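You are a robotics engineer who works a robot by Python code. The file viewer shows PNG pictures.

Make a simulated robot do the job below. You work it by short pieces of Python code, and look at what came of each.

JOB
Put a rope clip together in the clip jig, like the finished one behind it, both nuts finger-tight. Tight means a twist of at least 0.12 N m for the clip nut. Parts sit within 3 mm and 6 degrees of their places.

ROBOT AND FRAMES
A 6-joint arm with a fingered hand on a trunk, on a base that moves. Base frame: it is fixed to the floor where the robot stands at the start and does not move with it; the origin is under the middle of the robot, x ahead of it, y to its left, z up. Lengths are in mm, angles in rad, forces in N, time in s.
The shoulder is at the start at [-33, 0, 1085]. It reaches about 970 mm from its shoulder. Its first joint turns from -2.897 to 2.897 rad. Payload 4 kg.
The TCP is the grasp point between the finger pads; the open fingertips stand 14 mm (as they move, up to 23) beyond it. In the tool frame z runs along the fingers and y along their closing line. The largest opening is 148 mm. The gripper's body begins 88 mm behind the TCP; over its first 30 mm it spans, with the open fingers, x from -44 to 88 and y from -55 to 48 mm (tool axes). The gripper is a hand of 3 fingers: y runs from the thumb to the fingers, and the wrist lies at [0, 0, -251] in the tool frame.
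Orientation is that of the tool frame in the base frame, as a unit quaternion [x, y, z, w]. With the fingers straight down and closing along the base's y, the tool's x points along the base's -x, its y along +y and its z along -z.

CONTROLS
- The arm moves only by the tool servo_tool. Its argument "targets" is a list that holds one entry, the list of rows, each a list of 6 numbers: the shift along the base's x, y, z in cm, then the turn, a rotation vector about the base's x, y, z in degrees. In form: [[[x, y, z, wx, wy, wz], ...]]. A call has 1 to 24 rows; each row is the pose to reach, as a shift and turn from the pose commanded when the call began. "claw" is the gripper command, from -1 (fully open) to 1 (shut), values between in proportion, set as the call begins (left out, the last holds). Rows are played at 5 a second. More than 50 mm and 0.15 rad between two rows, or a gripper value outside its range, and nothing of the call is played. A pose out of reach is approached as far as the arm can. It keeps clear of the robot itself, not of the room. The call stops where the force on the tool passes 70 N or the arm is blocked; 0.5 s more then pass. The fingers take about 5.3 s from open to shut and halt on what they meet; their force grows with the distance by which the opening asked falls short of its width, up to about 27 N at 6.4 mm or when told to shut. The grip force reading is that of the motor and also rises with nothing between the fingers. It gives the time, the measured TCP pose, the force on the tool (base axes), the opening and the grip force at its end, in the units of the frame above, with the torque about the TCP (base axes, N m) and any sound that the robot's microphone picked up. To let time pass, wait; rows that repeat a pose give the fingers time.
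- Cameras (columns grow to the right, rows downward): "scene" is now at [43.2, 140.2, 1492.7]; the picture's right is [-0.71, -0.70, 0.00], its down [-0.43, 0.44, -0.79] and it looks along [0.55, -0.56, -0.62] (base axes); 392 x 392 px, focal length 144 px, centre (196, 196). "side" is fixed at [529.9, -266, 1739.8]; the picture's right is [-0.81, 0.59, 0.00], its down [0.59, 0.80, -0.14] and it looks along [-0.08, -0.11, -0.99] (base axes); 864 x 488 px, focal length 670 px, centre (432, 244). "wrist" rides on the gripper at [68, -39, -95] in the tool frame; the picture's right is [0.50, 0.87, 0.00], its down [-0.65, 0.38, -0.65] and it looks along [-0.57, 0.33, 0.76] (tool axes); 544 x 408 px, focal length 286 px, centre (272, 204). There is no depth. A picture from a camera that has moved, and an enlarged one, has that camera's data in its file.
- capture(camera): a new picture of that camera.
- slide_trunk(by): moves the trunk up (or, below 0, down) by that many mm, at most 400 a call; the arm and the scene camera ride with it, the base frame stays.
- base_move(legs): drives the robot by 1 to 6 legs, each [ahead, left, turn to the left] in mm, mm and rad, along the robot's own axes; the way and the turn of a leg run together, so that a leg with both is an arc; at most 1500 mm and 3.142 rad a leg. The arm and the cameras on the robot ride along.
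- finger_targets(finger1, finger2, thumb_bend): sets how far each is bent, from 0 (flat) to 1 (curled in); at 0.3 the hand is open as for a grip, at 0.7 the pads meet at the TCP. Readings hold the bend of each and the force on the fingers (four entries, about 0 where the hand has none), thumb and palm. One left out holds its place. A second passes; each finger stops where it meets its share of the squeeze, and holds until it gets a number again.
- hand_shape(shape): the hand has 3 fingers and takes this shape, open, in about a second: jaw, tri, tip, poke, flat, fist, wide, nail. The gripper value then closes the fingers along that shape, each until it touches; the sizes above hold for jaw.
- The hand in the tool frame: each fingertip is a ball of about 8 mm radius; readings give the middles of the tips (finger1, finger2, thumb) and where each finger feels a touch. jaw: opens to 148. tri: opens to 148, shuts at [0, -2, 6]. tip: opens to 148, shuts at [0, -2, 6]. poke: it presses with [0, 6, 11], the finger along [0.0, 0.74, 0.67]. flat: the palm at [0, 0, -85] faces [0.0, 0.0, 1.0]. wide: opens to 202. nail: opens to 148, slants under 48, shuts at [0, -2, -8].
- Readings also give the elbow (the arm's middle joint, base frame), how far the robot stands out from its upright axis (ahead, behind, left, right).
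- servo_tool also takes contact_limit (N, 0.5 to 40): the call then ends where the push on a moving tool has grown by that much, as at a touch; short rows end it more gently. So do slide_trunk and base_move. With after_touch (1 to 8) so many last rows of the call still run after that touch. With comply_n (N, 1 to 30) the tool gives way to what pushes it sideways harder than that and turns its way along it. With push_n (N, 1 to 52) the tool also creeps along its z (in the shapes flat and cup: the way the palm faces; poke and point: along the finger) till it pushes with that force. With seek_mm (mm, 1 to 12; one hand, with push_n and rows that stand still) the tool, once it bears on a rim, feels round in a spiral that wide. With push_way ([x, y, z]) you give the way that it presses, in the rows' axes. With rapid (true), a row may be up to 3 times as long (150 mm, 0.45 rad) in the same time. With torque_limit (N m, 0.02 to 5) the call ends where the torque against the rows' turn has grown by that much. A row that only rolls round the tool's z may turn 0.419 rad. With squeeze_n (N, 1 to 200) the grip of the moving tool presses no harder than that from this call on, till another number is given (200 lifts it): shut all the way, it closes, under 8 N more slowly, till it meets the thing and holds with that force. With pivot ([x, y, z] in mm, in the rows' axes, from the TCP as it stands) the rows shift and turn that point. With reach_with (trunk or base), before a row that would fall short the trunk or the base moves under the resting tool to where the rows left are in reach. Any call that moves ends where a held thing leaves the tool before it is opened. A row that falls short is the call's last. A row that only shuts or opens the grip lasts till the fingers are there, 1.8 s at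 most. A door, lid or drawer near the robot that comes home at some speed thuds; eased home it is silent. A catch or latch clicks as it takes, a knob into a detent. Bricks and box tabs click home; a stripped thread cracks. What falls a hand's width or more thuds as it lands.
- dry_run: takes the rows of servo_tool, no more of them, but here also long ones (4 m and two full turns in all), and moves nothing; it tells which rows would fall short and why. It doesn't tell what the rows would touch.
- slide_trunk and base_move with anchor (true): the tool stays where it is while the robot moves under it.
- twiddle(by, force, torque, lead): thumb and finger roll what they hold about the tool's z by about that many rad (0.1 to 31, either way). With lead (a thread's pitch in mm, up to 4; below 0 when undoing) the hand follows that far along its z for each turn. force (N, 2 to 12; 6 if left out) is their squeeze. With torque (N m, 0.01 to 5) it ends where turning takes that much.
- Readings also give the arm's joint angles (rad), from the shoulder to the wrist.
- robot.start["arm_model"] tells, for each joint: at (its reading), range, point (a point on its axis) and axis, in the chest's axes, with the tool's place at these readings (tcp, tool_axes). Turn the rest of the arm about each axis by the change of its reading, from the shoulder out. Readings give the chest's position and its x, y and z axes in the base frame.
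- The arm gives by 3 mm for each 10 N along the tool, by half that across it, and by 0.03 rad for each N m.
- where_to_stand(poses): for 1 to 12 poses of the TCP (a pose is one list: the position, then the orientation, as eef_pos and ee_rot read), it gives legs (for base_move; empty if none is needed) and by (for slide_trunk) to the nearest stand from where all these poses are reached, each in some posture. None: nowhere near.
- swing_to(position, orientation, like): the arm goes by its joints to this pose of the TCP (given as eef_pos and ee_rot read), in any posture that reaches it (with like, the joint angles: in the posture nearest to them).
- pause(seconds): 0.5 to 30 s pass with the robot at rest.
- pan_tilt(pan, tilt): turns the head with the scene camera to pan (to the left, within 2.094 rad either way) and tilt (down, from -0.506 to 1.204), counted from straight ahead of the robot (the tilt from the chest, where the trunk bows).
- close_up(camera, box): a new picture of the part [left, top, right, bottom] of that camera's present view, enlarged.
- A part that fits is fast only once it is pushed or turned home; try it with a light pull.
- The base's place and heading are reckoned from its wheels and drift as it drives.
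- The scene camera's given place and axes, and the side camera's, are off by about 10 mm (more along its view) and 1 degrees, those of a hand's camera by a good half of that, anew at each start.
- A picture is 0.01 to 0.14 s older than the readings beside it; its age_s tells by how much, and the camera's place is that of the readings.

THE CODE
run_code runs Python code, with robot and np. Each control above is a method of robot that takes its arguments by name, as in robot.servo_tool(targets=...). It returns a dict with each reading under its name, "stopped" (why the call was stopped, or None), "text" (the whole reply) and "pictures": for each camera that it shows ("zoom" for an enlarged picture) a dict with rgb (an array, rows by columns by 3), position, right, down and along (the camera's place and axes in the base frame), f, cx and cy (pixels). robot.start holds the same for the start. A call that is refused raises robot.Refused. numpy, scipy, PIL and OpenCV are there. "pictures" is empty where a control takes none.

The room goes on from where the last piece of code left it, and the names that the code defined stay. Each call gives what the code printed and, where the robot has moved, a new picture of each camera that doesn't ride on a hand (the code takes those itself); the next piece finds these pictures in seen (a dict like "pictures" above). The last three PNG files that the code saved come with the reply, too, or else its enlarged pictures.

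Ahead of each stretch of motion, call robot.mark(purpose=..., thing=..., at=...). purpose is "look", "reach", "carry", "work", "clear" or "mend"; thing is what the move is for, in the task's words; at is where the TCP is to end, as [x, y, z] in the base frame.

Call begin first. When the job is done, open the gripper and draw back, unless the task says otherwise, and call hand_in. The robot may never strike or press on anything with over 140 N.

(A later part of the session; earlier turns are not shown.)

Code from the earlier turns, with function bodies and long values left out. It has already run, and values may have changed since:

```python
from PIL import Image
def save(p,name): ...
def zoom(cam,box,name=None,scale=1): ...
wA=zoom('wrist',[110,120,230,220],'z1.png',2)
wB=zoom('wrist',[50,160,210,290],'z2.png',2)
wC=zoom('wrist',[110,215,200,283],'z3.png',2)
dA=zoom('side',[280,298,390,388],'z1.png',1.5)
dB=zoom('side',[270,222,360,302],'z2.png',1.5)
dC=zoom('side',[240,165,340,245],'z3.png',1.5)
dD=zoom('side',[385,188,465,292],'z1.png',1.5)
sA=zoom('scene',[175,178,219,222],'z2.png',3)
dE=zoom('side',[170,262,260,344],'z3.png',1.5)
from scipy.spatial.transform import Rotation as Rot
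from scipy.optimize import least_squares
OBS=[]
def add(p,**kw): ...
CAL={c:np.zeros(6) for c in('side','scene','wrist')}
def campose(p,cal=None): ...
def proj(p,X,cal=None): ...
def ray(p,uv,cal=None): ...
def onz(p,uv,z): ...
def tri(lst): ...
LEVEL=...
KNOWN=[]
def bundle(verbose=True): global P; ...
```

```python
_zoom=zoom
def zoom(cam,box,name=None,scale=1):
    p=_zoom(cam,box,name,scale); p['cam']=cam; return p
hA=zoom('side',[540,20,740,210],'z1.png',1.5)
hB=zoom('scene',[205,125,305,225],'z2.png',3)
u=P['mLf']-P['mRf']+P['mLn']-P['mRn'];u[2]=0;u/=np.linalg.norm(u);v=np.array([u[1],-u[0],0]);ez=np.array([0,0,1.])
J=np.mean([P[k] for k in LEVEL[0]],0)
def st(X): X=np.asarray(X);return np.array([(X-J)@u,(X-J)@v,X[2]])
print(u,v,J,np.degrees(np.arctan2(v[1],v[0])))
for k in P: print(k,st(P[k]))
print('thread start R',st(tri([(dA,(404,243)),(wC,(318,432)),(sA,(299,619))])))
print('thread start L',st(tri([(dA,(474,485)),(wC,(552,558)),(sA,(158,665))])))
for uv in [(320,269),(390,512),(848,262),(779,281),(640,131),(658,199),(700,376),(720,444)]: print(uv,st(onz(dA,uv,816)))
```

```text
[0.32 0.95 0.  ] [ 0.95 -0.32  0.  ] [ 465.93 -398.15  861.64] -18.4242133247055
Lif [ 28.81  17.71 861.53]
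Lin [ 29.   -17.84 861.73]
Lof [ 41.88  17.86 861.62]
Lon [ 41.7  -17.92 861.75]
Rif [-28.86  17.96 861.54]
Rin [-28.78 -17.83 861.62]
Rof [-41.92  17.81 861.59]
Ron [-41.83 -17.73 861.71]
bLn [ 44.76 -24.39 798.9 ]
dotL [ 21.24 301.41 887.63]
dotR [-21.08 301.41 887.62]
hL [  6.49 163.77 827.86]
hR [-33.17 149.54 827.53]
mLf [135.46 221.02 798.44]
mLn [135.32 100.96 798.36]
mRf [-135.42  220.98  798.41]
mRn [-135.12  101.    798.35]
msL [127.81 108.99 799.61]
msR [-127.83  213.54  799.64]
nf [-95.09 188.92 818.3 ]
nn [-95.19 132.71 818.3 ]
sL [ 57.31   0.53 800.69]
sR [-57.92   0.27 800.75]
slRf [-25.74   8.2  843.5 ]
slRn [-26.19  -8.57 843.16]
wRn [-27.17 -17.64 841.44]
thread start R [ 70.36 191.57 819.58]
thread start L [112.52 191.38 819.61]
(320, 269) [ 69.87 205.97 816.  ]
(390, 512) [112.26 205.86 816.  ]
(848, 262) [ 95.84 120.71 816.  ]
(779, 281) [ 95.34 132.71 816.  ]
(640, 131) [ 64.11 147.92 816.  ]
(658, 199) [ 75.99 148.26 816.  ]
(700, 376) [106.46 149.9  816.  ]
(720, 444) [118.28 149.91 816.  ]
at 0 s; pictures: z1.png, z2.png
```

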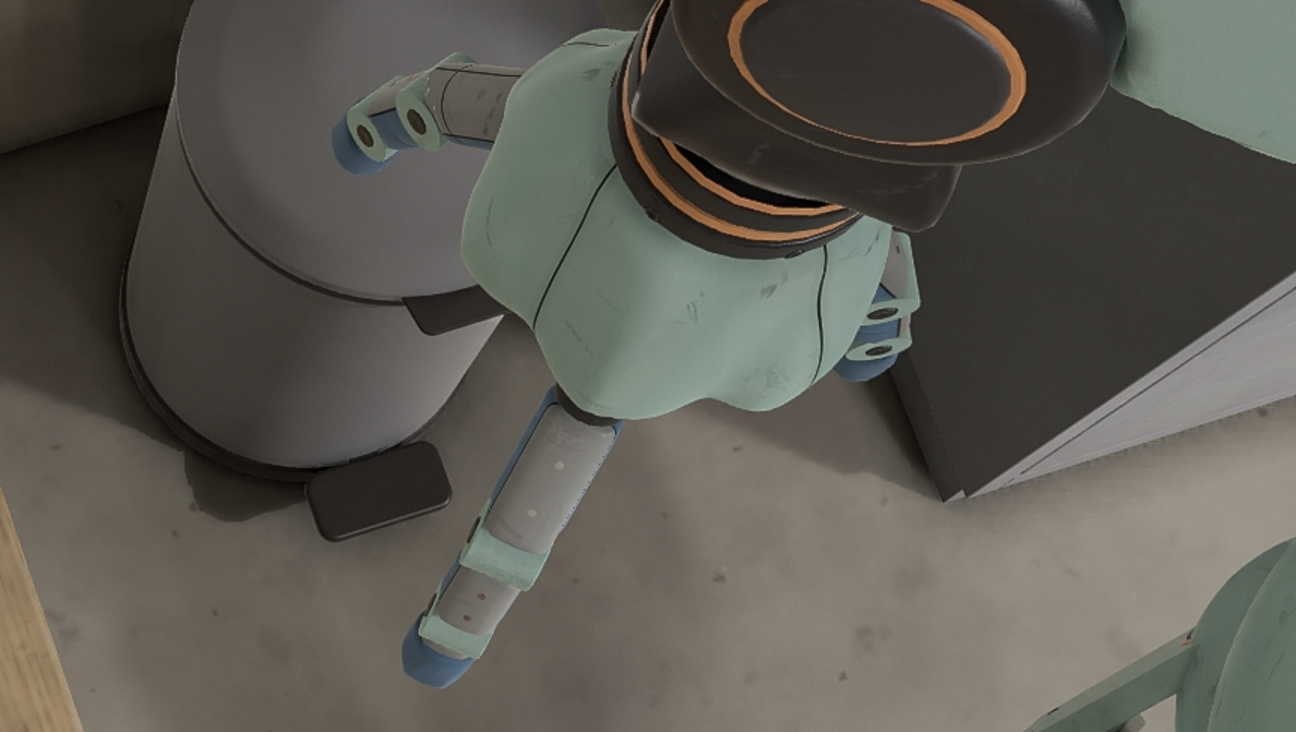

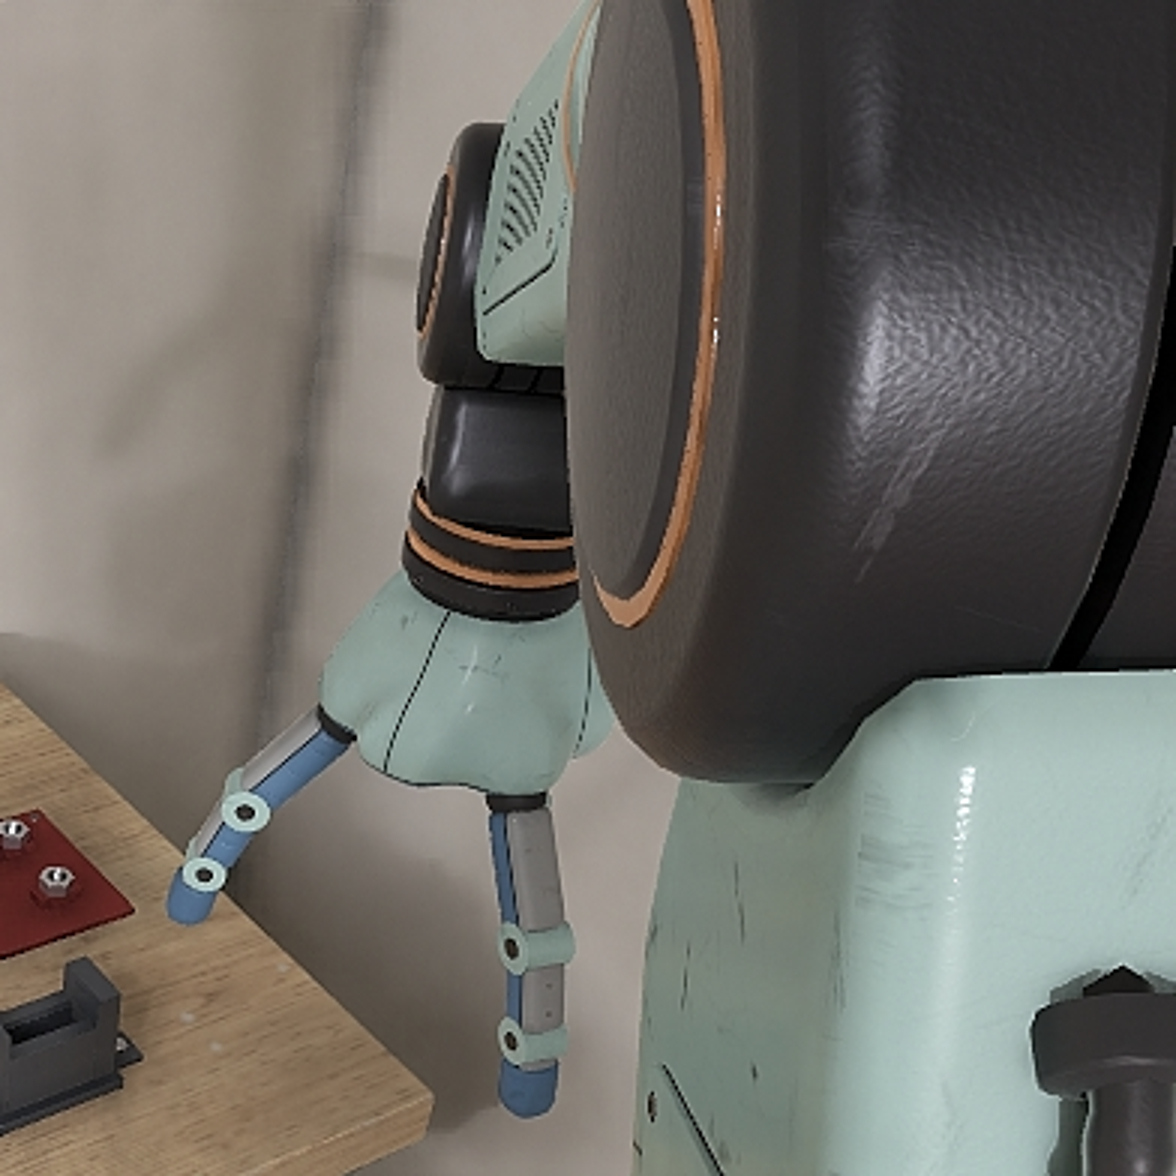

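```python
import cv2
for n,a,b in [('nearL n',(829,422),(801,466)),('nearL f',(797,445),(754,481)),('nearR n',(445,197),(683,68)),('nearR f',(414,220),(636,82)),('farR n',(297,320),(456,141)),('farR f',(272,340),(408,154)),('farL n',(681,527),(572,540)),('farL f',(652,548),(524,554))]:
    print(n,st(tri([(wC,a),(dA,b)])))
print('saddle rest',st(tri([(wC,(186,98)),(dB,(752,553))])),st(tri([(wC,(256,139)),(dB,(773,626))])))
def W(a,b,z): return np.array([J[0],J[1],0])+a*u+b*v+z*ez
def ucurve(n=40,L=85):
    # local: x across, y along legs (0 at the tips, negative to the bend)
    pts=[(-21,-t,0) for t in np.linspace(0,L-27,12)]+[(-21*np.cos(a),-(L-27)-21*np.sin(a),0) for a in np.linspace(0,np.pi,n)[1:-1]]+[(21,-t,0) for t in np.linspace(L-27,0,12)]
    return np.array(pts)
def tube(p,C,r=6):
    c,_=campose(p);T=np.gradient(C,axis=0);N=np.cross(T,C-c);N/=np.linalg.norm(N,axis=1)[:,None]
    return [proj(p,C+r*N),proj(p,C-r*N)]
def draw(p,curves=(),pts=(),name='z1.png',gain=1):
    im=np.ascontiguousarray(np.clip(p['rgb'].astype(float)*gain,0,255).astype('uint8'))
    for c in curves: cv2.polylines(im,[np.round(np.array(c)*16).astype(np.int32)],False,(0,255,0),1,cv2.LINE_AA,4)
    for q in pts: cv2.drawMarker(im,(int(round(q[0])),int(round(q[1]))),(0,255,255),cv2.MARKER_CROSS,10,1)
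    Image.fromarray(im).save(name)
C=W(91.4,205.3,819.6)+ucurve()@np.array([u,v,ez])
draw(wC,tube(wC,C),name='z1.png',gain=1.4);draw(dA,tube(dA,C),name='z2.png',gain=1.4);draw(dD,name='z3.png',gain=3.5)
```

```text
nearL n [125.71 138.68 811.07]
nearL f [125.66 146.95 811.21]
nearR n [ 55.75 138.53 811.57]
nearR f [ 55.56 146.89 811.11]
farR n [ 55.72 178.86 811.92]
farR f [ 55.61 187.26 811.01]
farL n [125.73 179.05 810.57]
farL f [125.63 187.35 810.54]
saddle rest [ 18.62 146.03 813.53] [ 30.05 146.2  813.34]
at 0 s; pictures: z1.png, z2.png, z3.png
```

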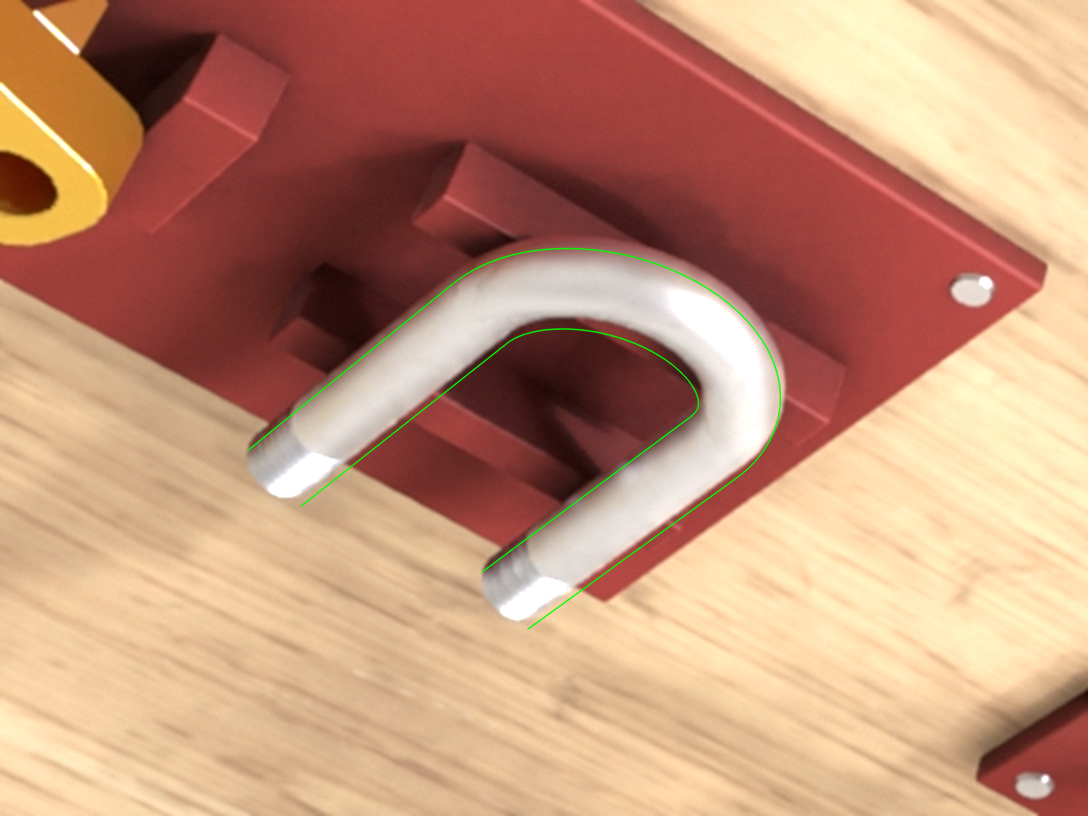

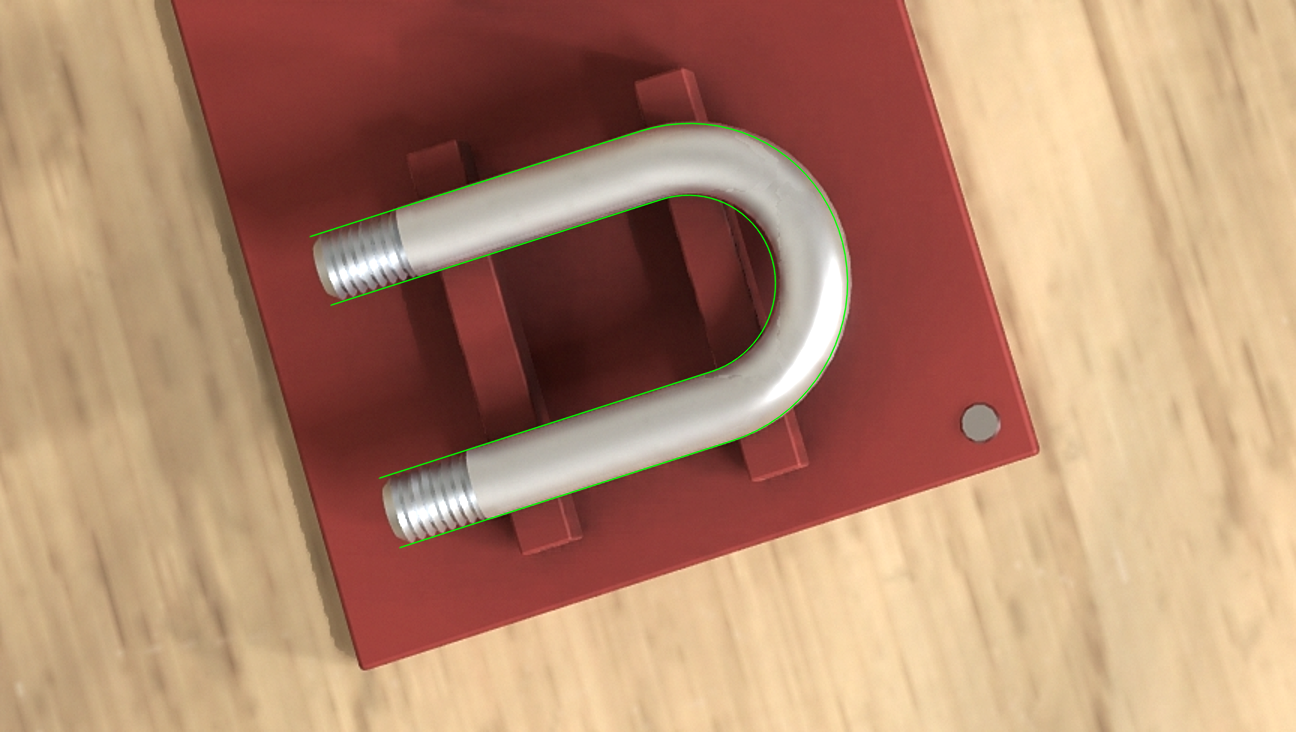

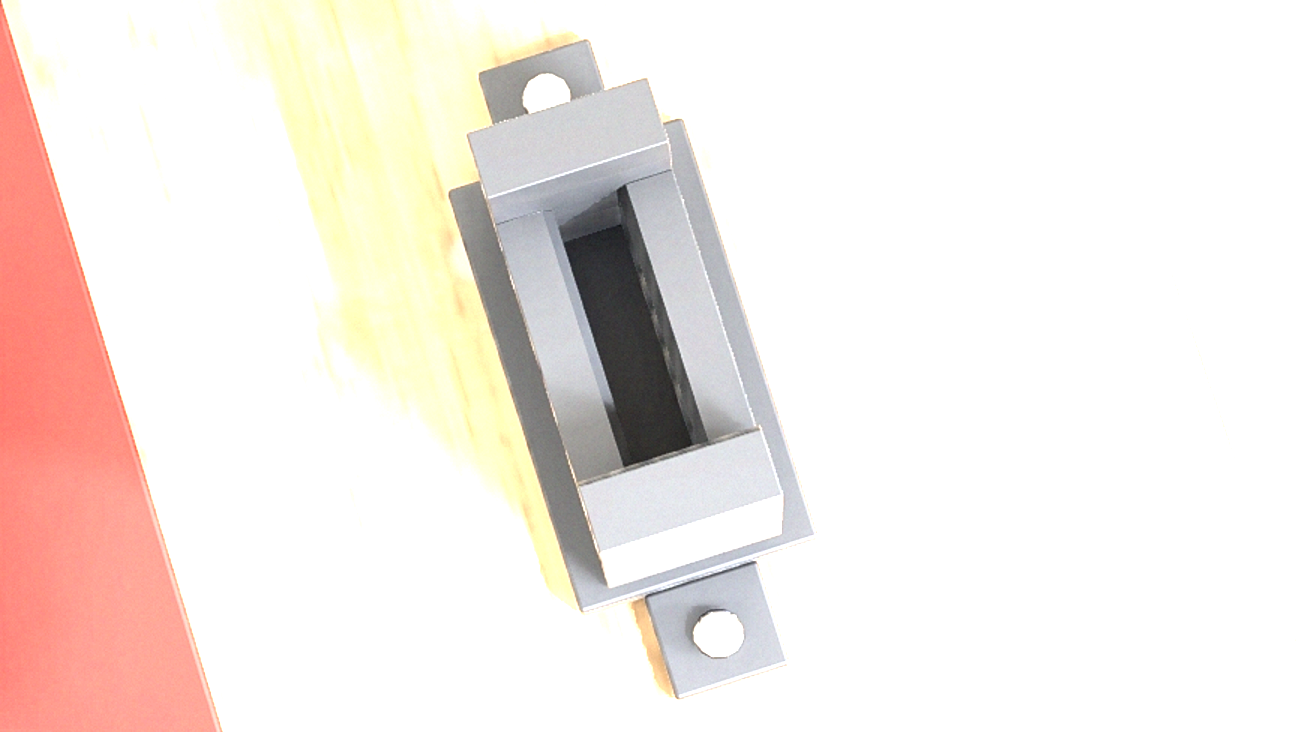

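```python
def RM(x,z): x=np.array(x,float);z=np.array(z,float);z/=np.linalg.norm(z);x=x-z*(x@z);x/=np.linalg.norm(x);return Rot.from_matrix(np.array([x,np.cross(z,x),z]).T)
Rpick=RM(v,-ez);Rplace=RM(ez,v)
def pose(X,R): return [float(a) for a in list(X)+list(R.as_quat())]
poses={'Upick':pose(W(62.4,190,826),Rpick),'Uup':pose(W(62.4,190,900),Rpick),'Uabove':pose(W(-29,-8,950),Rplace),'Uplace':pose(W(-29,-8,878),Rplace),'sad':pose(W(-13,157,826),Rpick),'nf':pose(W(-95,189,820),Rpick),'nfu':pose(W(-95,189,900),Rpick),'jig':pose(W(0,0,875),Rpick),'jigu':pose(W(0,0,950),Rpick)}
r=robot.where_to_stand(poses=list(poses.values()));print(r['text'])
for k,p in poses.items():
    r=robot.where_to_stand(poses=[p]);print(k,np.array(p),r['text'])
```

```text
legs: [[300.0, -75.0, 0.0]]
by: 0.0
Upick [ 665.92 -399.    826.      0.99   -0.16    0.      0.  ] legs: [[225.0, -75.0, 0.0]]
by: 0.0
Uup [ 665.92 -399.    900.      0.99   -0.16    0.      0.  ] legs: [[225.0, -75.0, 0.0]]
by: 0.0
Uabove [ 449.18 -423.14  950.      0.7    -0.11    0.7     0.11] legs: []
by: 0.0
Uplace [ 449.18 -423.14  878.      0.7    -0.11    0.7     0.11] legs: []
by: 0.0
sad [ 610.78 -460.11  826.      0.99   -0.16    0.      0.  ] legs: [[225.0, -75.0, 0.0]]
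by: 0.0
nf [ 615.22 -548.02  820.      0.99   -0.16    0.      0.  ] legs: [[225.0, -150.0, 0.0]]
by: 0.0
nfu [ 615.22 -548.02  900.      0.99   -0.16    0.      0.  ] legs: [[225.0, -150.0, 0.0]]
by: 0.0
jig [ 465.93 -398.15  875.      0.99   -0.16    0.      0.  ] legs: [[75.0, -75.0, 0.0]]
by: 0.0
jigu [ 465.93 -398.15  950.      0.99   -0.16    0.      0.  ] legs: [[75.0, -75.0, 0.0]]
by: 0.0
at 0 s; pictures: scene, side
```

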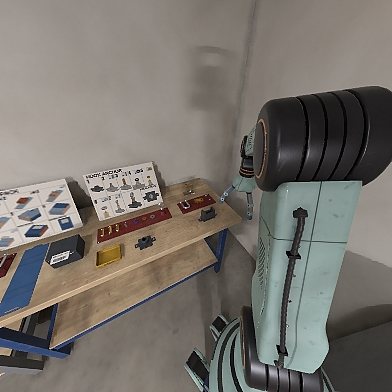

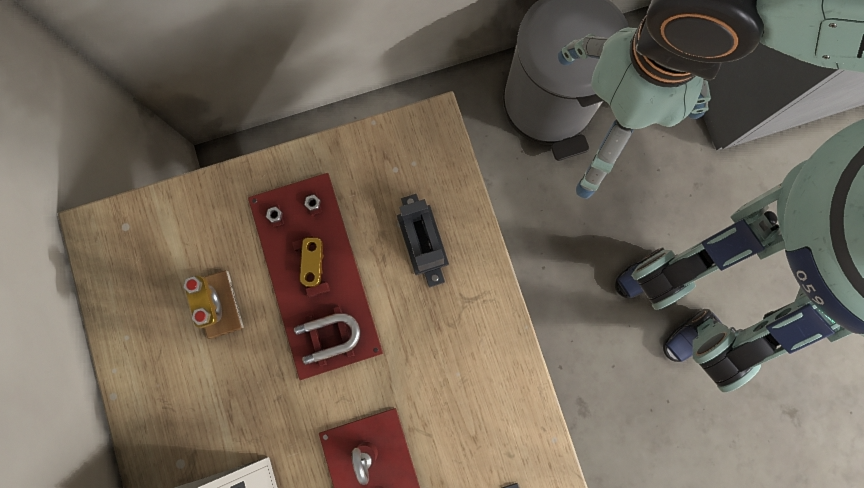

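```python
S0=dict(robot.start['pictures']['side']);S0['cam']='side'
C0=dict(robot.start['pictures']['scene']);C0['cam']='scene'
for n,uv,z in [('table corner',(453,92),795),('table edge',(586,486),795),('table far corner',(59,213),795),('footR',(615,288),30),('footL',(664,352),30),('kneeR',(636,272),400),('kneeL',(696,350),400),('body',(778,235),750),('body',(800,305),750),('body',(820,140),750),('bin',(590,95),300),('bin pedal',(585,150),20),('cab',(722,148),0),('wall',(200,145),0),('wall',(515,62),0)]:
    X=onz(S0,uv,z);print(n,X,st(X))
AM=robot.start['arm_model']
AT=np.array(AM['at']);RG=np.array(AM['range']);PT=np.array(AM['point']);AX=np.array(AM['axis'])
IDX=[0,1,3,4,5,6]
def fk(q,cp,cR,allp=False):
    R=np.eye(3);t=np.zeros(3);pts=[]
    for i in IDX:
        pts.append(R@PT[i]+t)
        Ri=Rot.from_rotvec(AX[i]/np.linalg.norm(AX[i])*(q[i]-AT[i])).as_matrix()
        t=t+R@(PT[i]-Ri@PT[i]);R=R@Ri
    X=cp+cR@(R@np.array(AM['tcp'])+t);RR=cR@R@np.array(AM['tool_axes']).T
    if allp: return X,RR,[cp+cR@p for p in pts]
    return X,RR
cp0=np.array(robot.start['chest position']);cR0=np.array(robot.start['chest axes']).T
q0=np.array(robot.start['joint angles'])
print(fk(q0,cp0,cR0,True))
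def ik(X,R,q,cp,cR):
    def f(x):
        qq=np.zeros(7);qq[IDX]=x;a,b=fk(qq,cp,cR);return np.r_[a-X,200*(Rot.from_matrix(b)*R.inv()).as_rotvec()]
    s=least_squares(f,np.array(q)[IDX]);qq=np.zeros(7);qq[IDX]=s.x;return qq,np.linalg.norm(s.fun)
a=zoom('scene',[130,220,302,392],'z1.png',3)
a=zoom('side',[480,0,864,420],'z2.png',1.5)
```

```text
table corner [ 300.66 -550.41  795.  ] [-196.68 -108.68  795.  ]
table edge [485.75   3.11 795.  ] [ 386.96 -108.02  795.  ]
table far corner [ 867.53 -741.45  795.  ] [-198.78  489.52  795.  ]
footR [  93.35 -117.82   30.  ] [ 148.21 -442.09   30.  ]
footL [94.38 80.21 30.  ] [ 336.42 -503.69   30.  ]
kneeR [ 134.08 -150.02  400.  ] [ 130.53 -393.27  400.  ]
kneeL [135.59  39.36 400.  ] [ 310.69 -451.69  400.  ]
body [ 33.74 -99.28 750.  ] [ 146.96 -504.5   750.  ]
body [ 75.27  -1.39 750.  ] [ 252.95 -496.04  750.  ]
body [-111.64 -173.19  750.  ] [  30.89 -619.07  750.  ]
bin [ -61.24 -512.74  300.  ] [-275.33 -463.94  300.  ]
bin pedal [ -72.   -449.41   20.  ] [-218.64 -494.16   20.  ]
cab [-374.92 -240.51    0.  ] [-116.19 -847.58    0.  ]
wall [  745.47 -1075.84     0.  ] [-554.6  479.4    0. ]
wall [ -78.4  -759.59    0.  ] [-514.95 -402.19    0.  ]
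(array([ 248.63, -340.84, 1080.53]), array([[-1., -0.,  0.],
       [-0.,  1., -0.],
       [-0., -0., -1.]]), [array([-60.12,   0.7 , 919.55]), array([ -32.9 ,    0.7 , 1084.83]), array([  70.58,  -62.89, 1441.04]), array([ 136.23, -158.89, 1429.12]), array([ 248.41, -340.69, 1331.27]), array([ 248.47, -340.73, 1261.24])])
at 0 s; pictures: z1.png, z2.png
```

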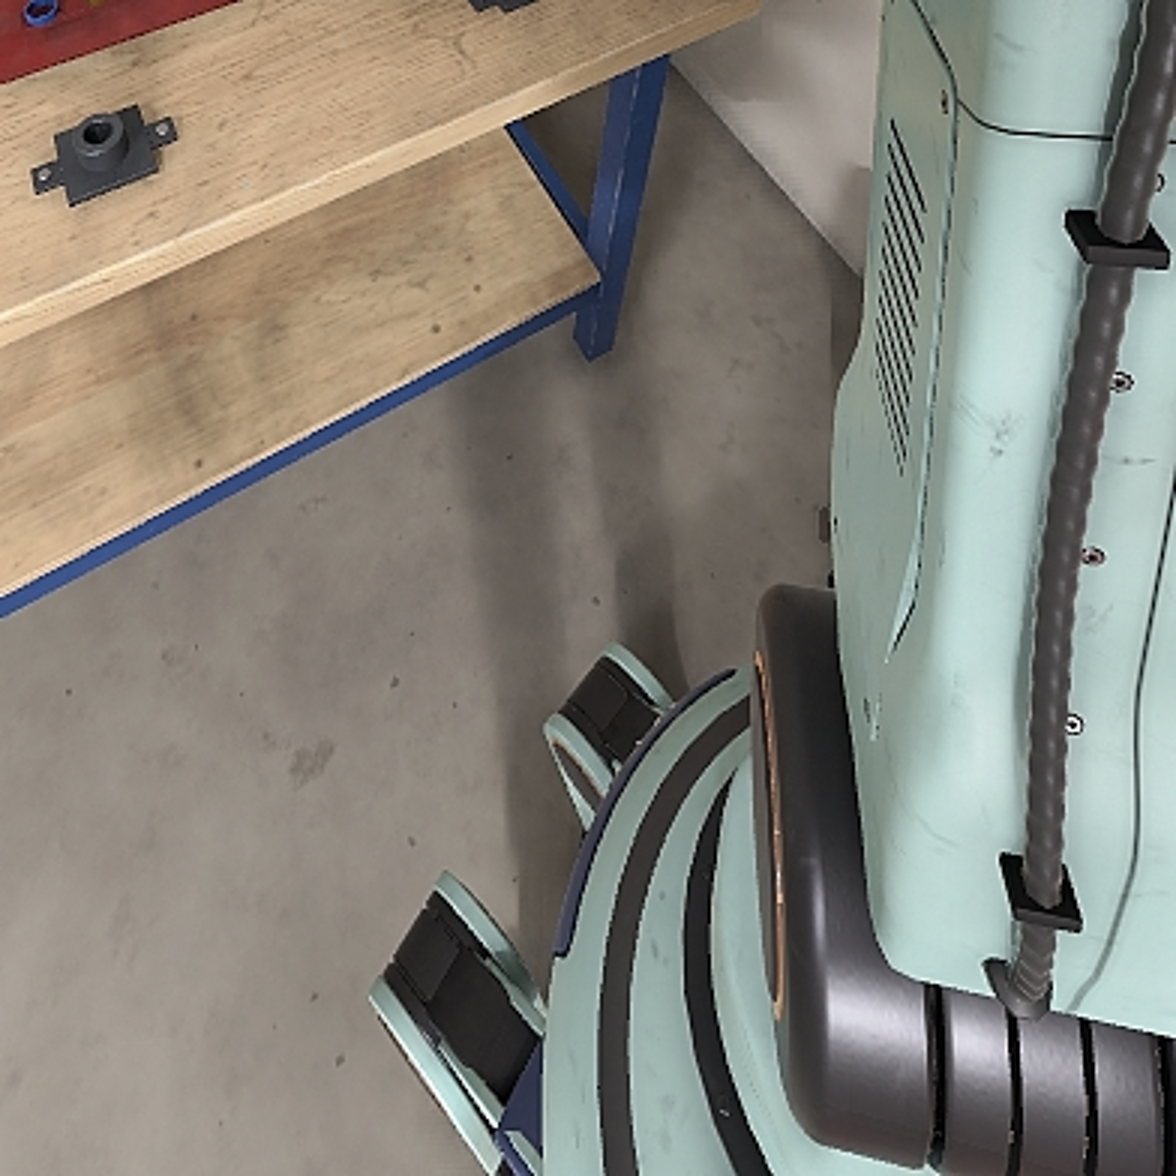

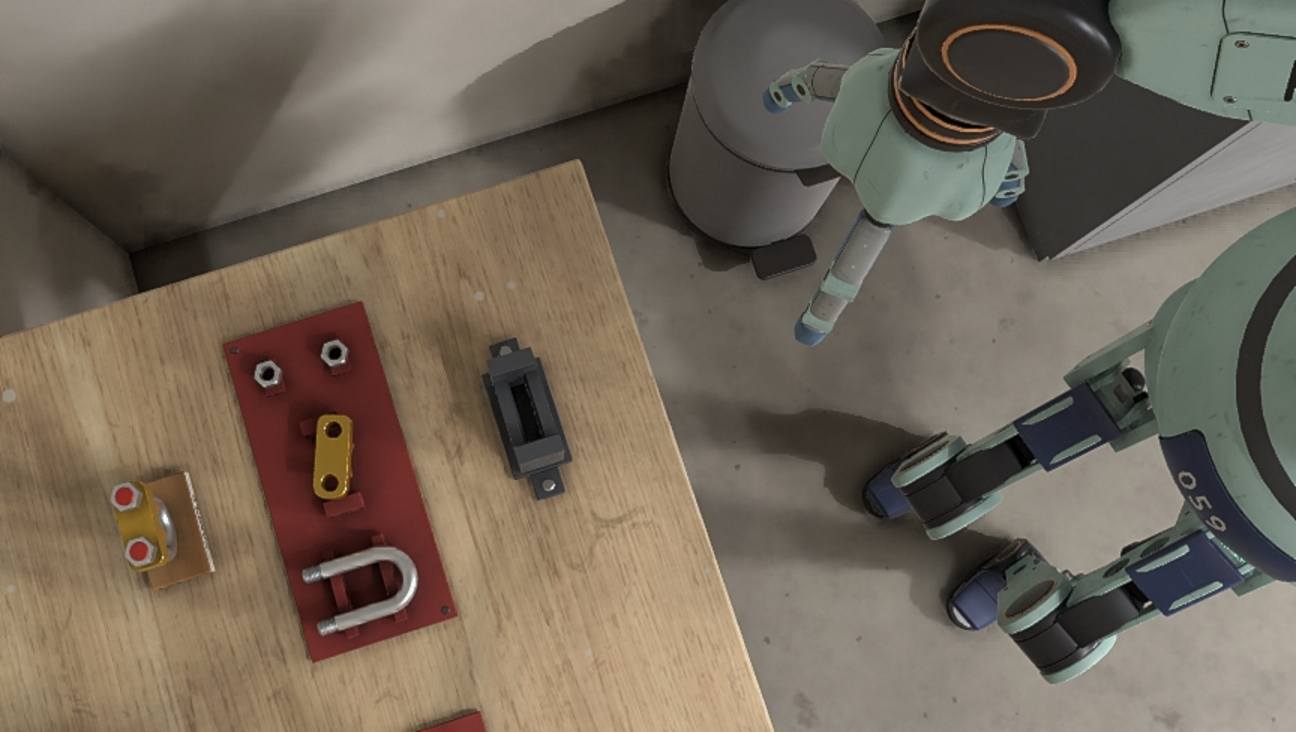

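```python
def chest(dx,dy,th):
    Rz=Rot.from_rotvec([0,0,th]).as_matrix();return Rz@cp0+np.array([dx,dy,0]),Rz@cR0
def Ru(deg): return Rot.from_rotvec(-u*np.radians(deg))   # +: v -> z
print(Ru(90).apply(v))
for stand in [(300,-75,0),(260,-60,0),(240,-40,0),(260,-60,-0.32)]:
    cp,cR=chest(*stand);print('stand',stand,st(cp))
    q=q0.copy();q[6]=0.8
    seq=[('pick',W(62.4,190,826),Rpick)]
    for t in np.linspace(0,1,5): seq.append(('carry',W(62.4+(-29-62.4)*t,190-198*t,900+60*t),Ru(90*t)*Rpick))
    seq.append(('place',W(-29,-8,880),Rplace));seq.append(('back',W(-29,-40,890),Rplace))
    seq+= [('mid',W(-20,50,930),Ru(45)*Rpick),('sad',W(-13,157,826),Rpick),('nf',W(-95,189,820),Rpick),('nfu',W(-95,189,900),Rpick),('jig',W(0,0,880),Rpick)]
    for n,X,R in seq:
        q,e=ik(X,R,q,cp,cR);pts=fk(q,cp,cR,True)[2]
        print('  ',n,q,round(e,2),'wrist-trunk',round(np.linalg.norm((pts[4]-pts[0])[:2])),'OK' if np.all((q>=RG[:,0])&(q<=RG[:,1])) else 'LIMIT')
```

```text
[-0.  0.  1.]
stand (300, -75, 0) [ 235.06 -319.08 1089.7 ]
   pick [0.69 0.62 0.   1.77 0.18 0.63 1.07] 0.0 wrist-trunk 536 OK
   carry [0.7  0.48 0.   1.76 0.15 0.78 1.09] 0.0 wrist-trunk 536 OK
   carry [0.9  0.28 0.   2.19 1.   0.39 0.12] 0.0 wrist-trunk 411 OK
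   carry [ 1.18  0.28  0.    2.48  1.95  0.75 -1.07] 0.0 wrist-trunk 318 OK
   carry [ 1.48  0.53  0.    2.58  1.96  1.32 -1.49] 0.0 wrist-trunk 273 LIMIT
   carry [ 1.7   0.87  0.    2.49  1.73  1.76 -1.74] 0.0 wrist-trunk 271 OK
   place [ 1.65  1.13  0.    2.37  1.75  1.8  -1.87] 0.0 wrist-trunk 271 OK
   back [ 1.77  1.12  0.    2.39  1.63  1.76 -1.89] 0.0 wrist-trunk 266 OK
   mid [ 1.35  0.32  0.    2.47  1.79  0.81 -1.07] 0.0 wrist-trunk 318 OK
   sad [0.85 0.64 0.   1.76 0.21 0.64 0.89] 0.0 wrist-trunk 535 OK
   nf [0.94 0.8  0.   1.46 0.19 0.79 0.83] 0.0 wrist-trunk 604 OK
   nfu [0.96 0.68 0.   1.44 0.17 0.94 0.84] 0.0 wrist-trunk 604 OK
   jig [1.04 0.31 0.   2.24 0.29 0.52 0.61] 0.0 wrist-trunk 395 OK
stand (260, -60, 0) [ 236.65 -361.77 1089.7 ]
   pick [0.66 0.69 0.   1.61 0.15 0.72 1.12] 0.0 wrist-trunk 577 OK
   carry [0.68 0.57 0.   1.59 0.13 0.86 1.13] 0.0 wrist-trunk 577 OK
   carry [0.85 0.34 0.   2.06 0.87 0.4  0.3 ] 0.0 wrist-trunk 450 OK
   carry [ 1.08  0.31  0.    2.38  1.98  0.69 -1.  ] 0.0 wrist-trunk 351 OK
   carry [ 1.35  0.52  0.    2.52  2.07  1.28 -1.43] 0.0 wrist-trunk 297 OK
   carry [ 1.55  0.84  0.    2.47  1.88  1.78 -1.68] 0.0 wrist-trunk 285 OK
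   place [ 1.51  1.1   0.    2.34  1.9   1.83 -1.8 ] 0.0 wrist-trunk 285 OK
   back [ 1.62  1.09  0.    2.38  1.78  1.81 -1.84] 0.0 wrist-trunk 275 OK
   mid [ 1.25  0.34  0.    2.39  1.84  0.76 -1.  ] 0.0 wrist-trunk 347 OK
   sad [0.81 0.71 0.   1.61 0.18 0.72 0.95] 0.0 wrist-trunk 574 OK
   nf [0.9  0.88 0.   1.27 0.17 0.89 0.89] 0.0 wrist-trunk 641 OK
   nfu [0.92 0.76 0.   1.26 0.15 1.03 0.9 ] 0.0 wrist-trunk 641 OK
   jig [0.98 0.36 0.   2.13 0.25 0.57 0.71] 0.0 wrist-trunk 431 OK
stand (240, -40, 0) [ 249.3  -387.06 1089.7 ]
   pick [0.67 0.75 0.   1.48 0.14 0.79 1.13] 0.0 wrist-trunk 605 OK
   carry [0.68 0.63 0.   1.46 0.13 0.92 1.14] 0.0 wrist-trunk 605 OK
   carry [0.84 0.4  0.   1.97 0.79 0.43 0.39] 0.0 wrist-trunk 478 OK
   carry [ 1.06  0.35  0.    2.3   1.95  0.66 -0.93] 0.0 wrist-trunk 379 OK
   carry [ 1.31  0.53  0.    2.45  2.1   1.25 -1.37] 0.0 wrist-trunk 322 OK
   carry [ 1.49  0.83  0.    2.41  1.96  1.76 -1.61] 0.0 wrist-trunk 306 OK
   place [ 1.45  1.08  0.    2.29  1.98  1.82 -1.73] 0.0 wrist-trunk 306 OK
   back [ 1.55  1.07  0.    2.33  1.87  1.81 -1.77] 0.0 wrist-trunk 294 OK
   mid [ 1.21  0.37  0.    2.3   1.82  0.73 -0.94] 0.0 wrist-trunk 373 OK
   sad [0.81 0.76 0.   1.48 0.17 0.79 0.97] 0.0 wrist-trunk 602 OK
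   nf [0.9  0.96 0.   1.11 0.15 0.98 0.91] 0.0 wrist-trunk 670 OK
   nfu [0.91 0.85 0.   1.09 0.14 1.11 0.92] 0.0 wrist-trunk 670 OK
   jig [0.97 0.41 0.   2.03 0.23 0.62 0.74] 0.0 wrist-trunk 459 OK
stand (260, -60, -0.32) [ 256.34 -364.75 1089.7 ]
   pick [0.36 0.68 0.   1.59 0.09 0.73 1.15] 0.0 wrist-trunk 585 OK
   carry [0.37 0.55 0.   1.57 0.08 0.87 1.16] 0.0 wrist-trunk 585 OK
   carry [0.54 0.32 0.   2.04 0.78 0.39 0.36] 0.0 wrist-trunk 461 OK
   carry [ 0.78  0.29  0.    2.36  1.95  0.66 -1.  ] 0.0 wrist-trunk 366 OK
   carry [ 1.05  0.48  0.    2.49  2.05  1.26 -1.42] 0.0 wrist-trunk 314 OK
   carry [ 1.25  0.79  0.    2.44  1.88  1.76 -1.65] 0.0 wrist-trunk 304 OK
   place [ 1.21  1.04  0.    2.32  1.89  1.81 -1.78] 0.0 wrist-trunk 304 OK
   back [ 1.31  1.03  0.    2.35  1.78  1.79 -1.81] 0.0 wrist-trunk 294 OK
   mid [ 0.94  0.31  0.    2.36  1.81  0.74 -0.99] 0.0 wrist-trunk 363 OK
   sad [ 0.51  0.69  0.    1.58  3.26 -0.73 -2.16] 0.0 wrist-trunk 585 LIMIT
   nf [ 0.6   0.87  0.    1.24  3.26 -0.91 -2.23] 0.0 wrist-trunk 654 LIMIT
   nfu [ 0.61  0.75  0.    1.22  3.25 -1.04 -2.23] 0.0 wrist-trunk 654 LIMIT
   jig [ 0.67  0.34  0.    2.1   3.33 -0.58 -2.39] 0.0 wrist-trunk 444 LIMIT
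at 0 s; pictures: none, as the robot has not moved
```

```python
robot.mark(purpose='reach',thing='U-bolt of the rope clip',at=[508,-397,1079])
r=robot.base_move(legs=[[260,-55,0]]);print(r['text']);last=r
w1=dict(robot.capture(camera='wrist')['pictures']['wrist']);w1['cam']='wrist';Image.fromarray(w1['rgb']).resize((1088,816),Image.BICUBIC).save('z1.png')
print({a:b for a,b in w1.items() if a!='rgb'})
```

```text
clock: 2.2
eef_pos: [501.9, -397.7, 1079.6]
ee_rot: [0.003, 1.0, 0.0, 0.0]
ft_force: [-0.1, 0.9, 0.6]
torque: [0.01, 0.06, -0.01]
gripper_width: 148.1
grip_force: 0.0
shape: jaw
bend: [0.3, 0.3, 0.3]
finger forces: [0.0, 0.0, 0.0, 0.1, 0.0, 0.0]
fingertips: [[70.4, 41.0, 6.1], [-70.8, 40.8, 6.6], [-0.1, -81.8, 6.5]]
joint angles: [0.963, 0.106, 0.0, 1.805, 0.148, 1.14, -2.59]
elbow: [325.7, -120.5, 1440.8]
trunk travel left (down, up): [-237.0, 80.0]
robot x, y, heading: [256.0, -55.4, -0.005]
stands out: [331.0, 298.0, 362.0, 433.0]
chest position: [192.7, -55.4, 1089.0]
chest axes: [[0.9867, -0.0045, -0.1628], [0.0045, 1.0, 0.0001], [0.1628, -0.0008, 0.9867]]
head pan, tilt: [-0.792, 0.667]
{'position': array([ 435.1, -436.8, 1173.1]), 'right': array([-0.5 ,  0.87,  0.  ]), 'down': array([0.66, 0.38, 0.65]), 'along': array([ 0.57,  0.32, -0.76]), 'f': 286.1, 'cx': 272.0, 'cy': 204.0, 'age_s': 0.046, 'cam': 'wrist'}
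at 2 s; pictures: scene, side, z1.png
```

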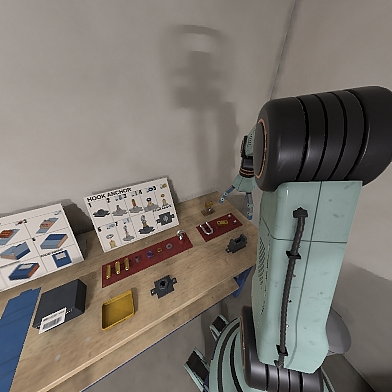

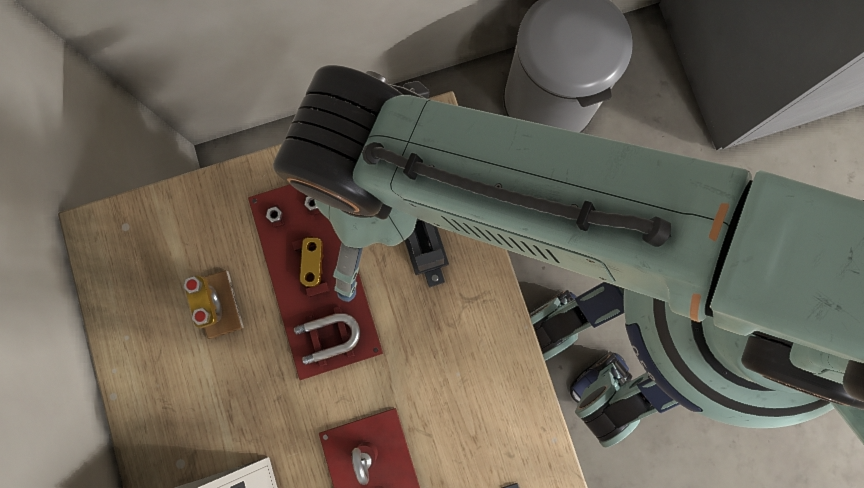

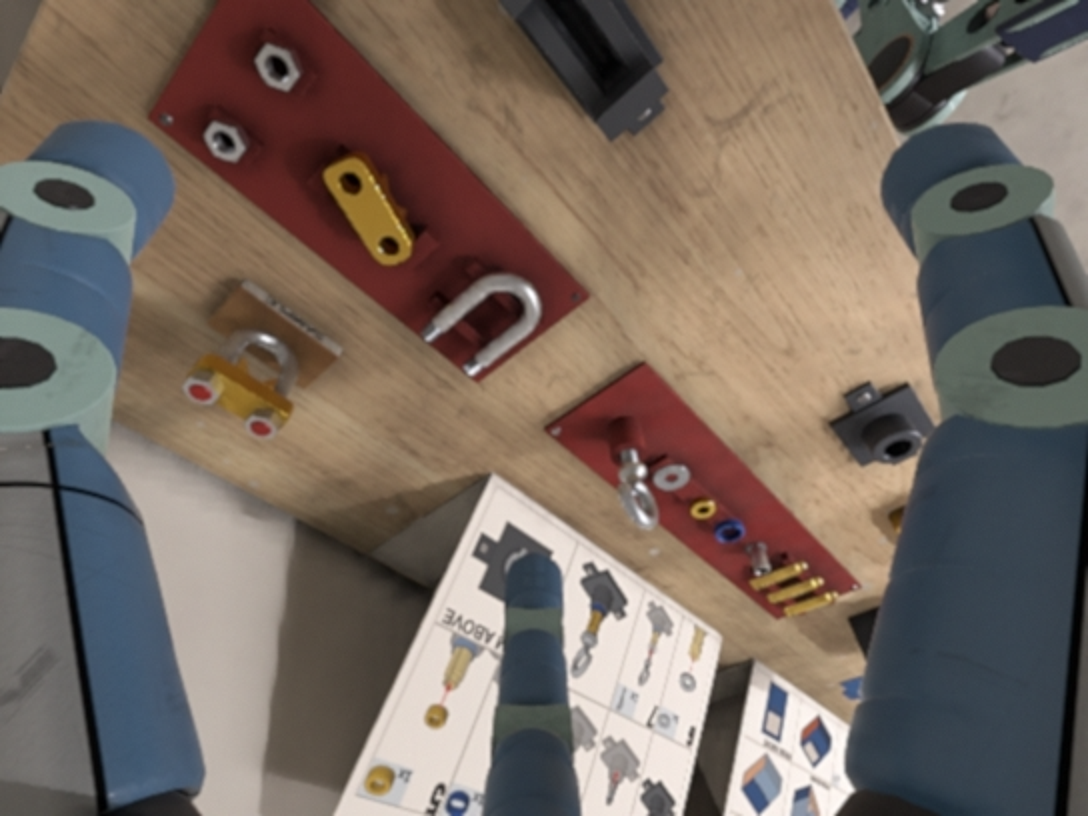

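```python
w1a=zoom('wrist',[65,10,225,140],None,2);w1b=zoom('wrist',[190,0,400,200],None,2);s1a=zoom('scene',[190,194,252,256],None,3)
def showP(p,name,names=None,gain=1):
    out=[]
    for k in (names or P):
        q=proj(p,P[k]);h,w=p['rgb'].shape[:2]
        if 0<=q[0]<w and 0<=q[1]<h: out.append((k,tuple(int(a) for a in np.round(q))))
    print(name,out);draw(p,name=name,gain=gain)
showP(w1a,'z1.png');showP(w1b,'z2.png');showP(s1a,'z3.png')
```

```text
z1.png [('hL', (847, 717)), ('hR', (727, 522)), ('mRf', (97, 321)), ('msR', (151, 326)), ('nf', (336, 399)), ('nn', (499, 168))]
z2.png [('Lif', (544, 255)), ('Lin', (663, 146)), ('Lof', (576, 298)), ('Lon', (694, 191)), ('Rif', (380, 48)), ('bLn', (683, 130)), ('hL', (129, 507)), ('hR', (51, 380)), ('mLf', (310, 785)), ('mLn', (539, 610)), ('msL', (509, 611)), ('sL', (637, 234)), ('slRf', (423, 16))]
z3.png [('Lif', (793, 834)), ('Lin', (877, 933)), ('Lof', (754, 852)), ('Lon', (839, 953)), ('Rif', (955, 754)), ('Rin', (1043, 849)), ('Rof', (991, 737)), ('Ron', (1079, 830)), ('bLn', (810, 1110)), ('dotL', (298, 166)), ('dotR', (402, 130)), ('hL', (546, 536)), ('hR', (672, 524)), ('mLf', (112, 619)), ('mLn', (297, 896)), ('mRf', (773, 351)), ('mRn', (1000, 574)), ('msL', (306, 864)), ('msR', (770, 368)), ('nf', (746, 405)), ('nn', (852, 512)), ('sL', (719, 1053)), ('sR', (1034, 891)), ('slRf', (958, 824)), ('slRn', (999, 868)), ('wRn', (1023, 895))]
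at 2 s; pictures: z1.png, z2.png, z3.png
```

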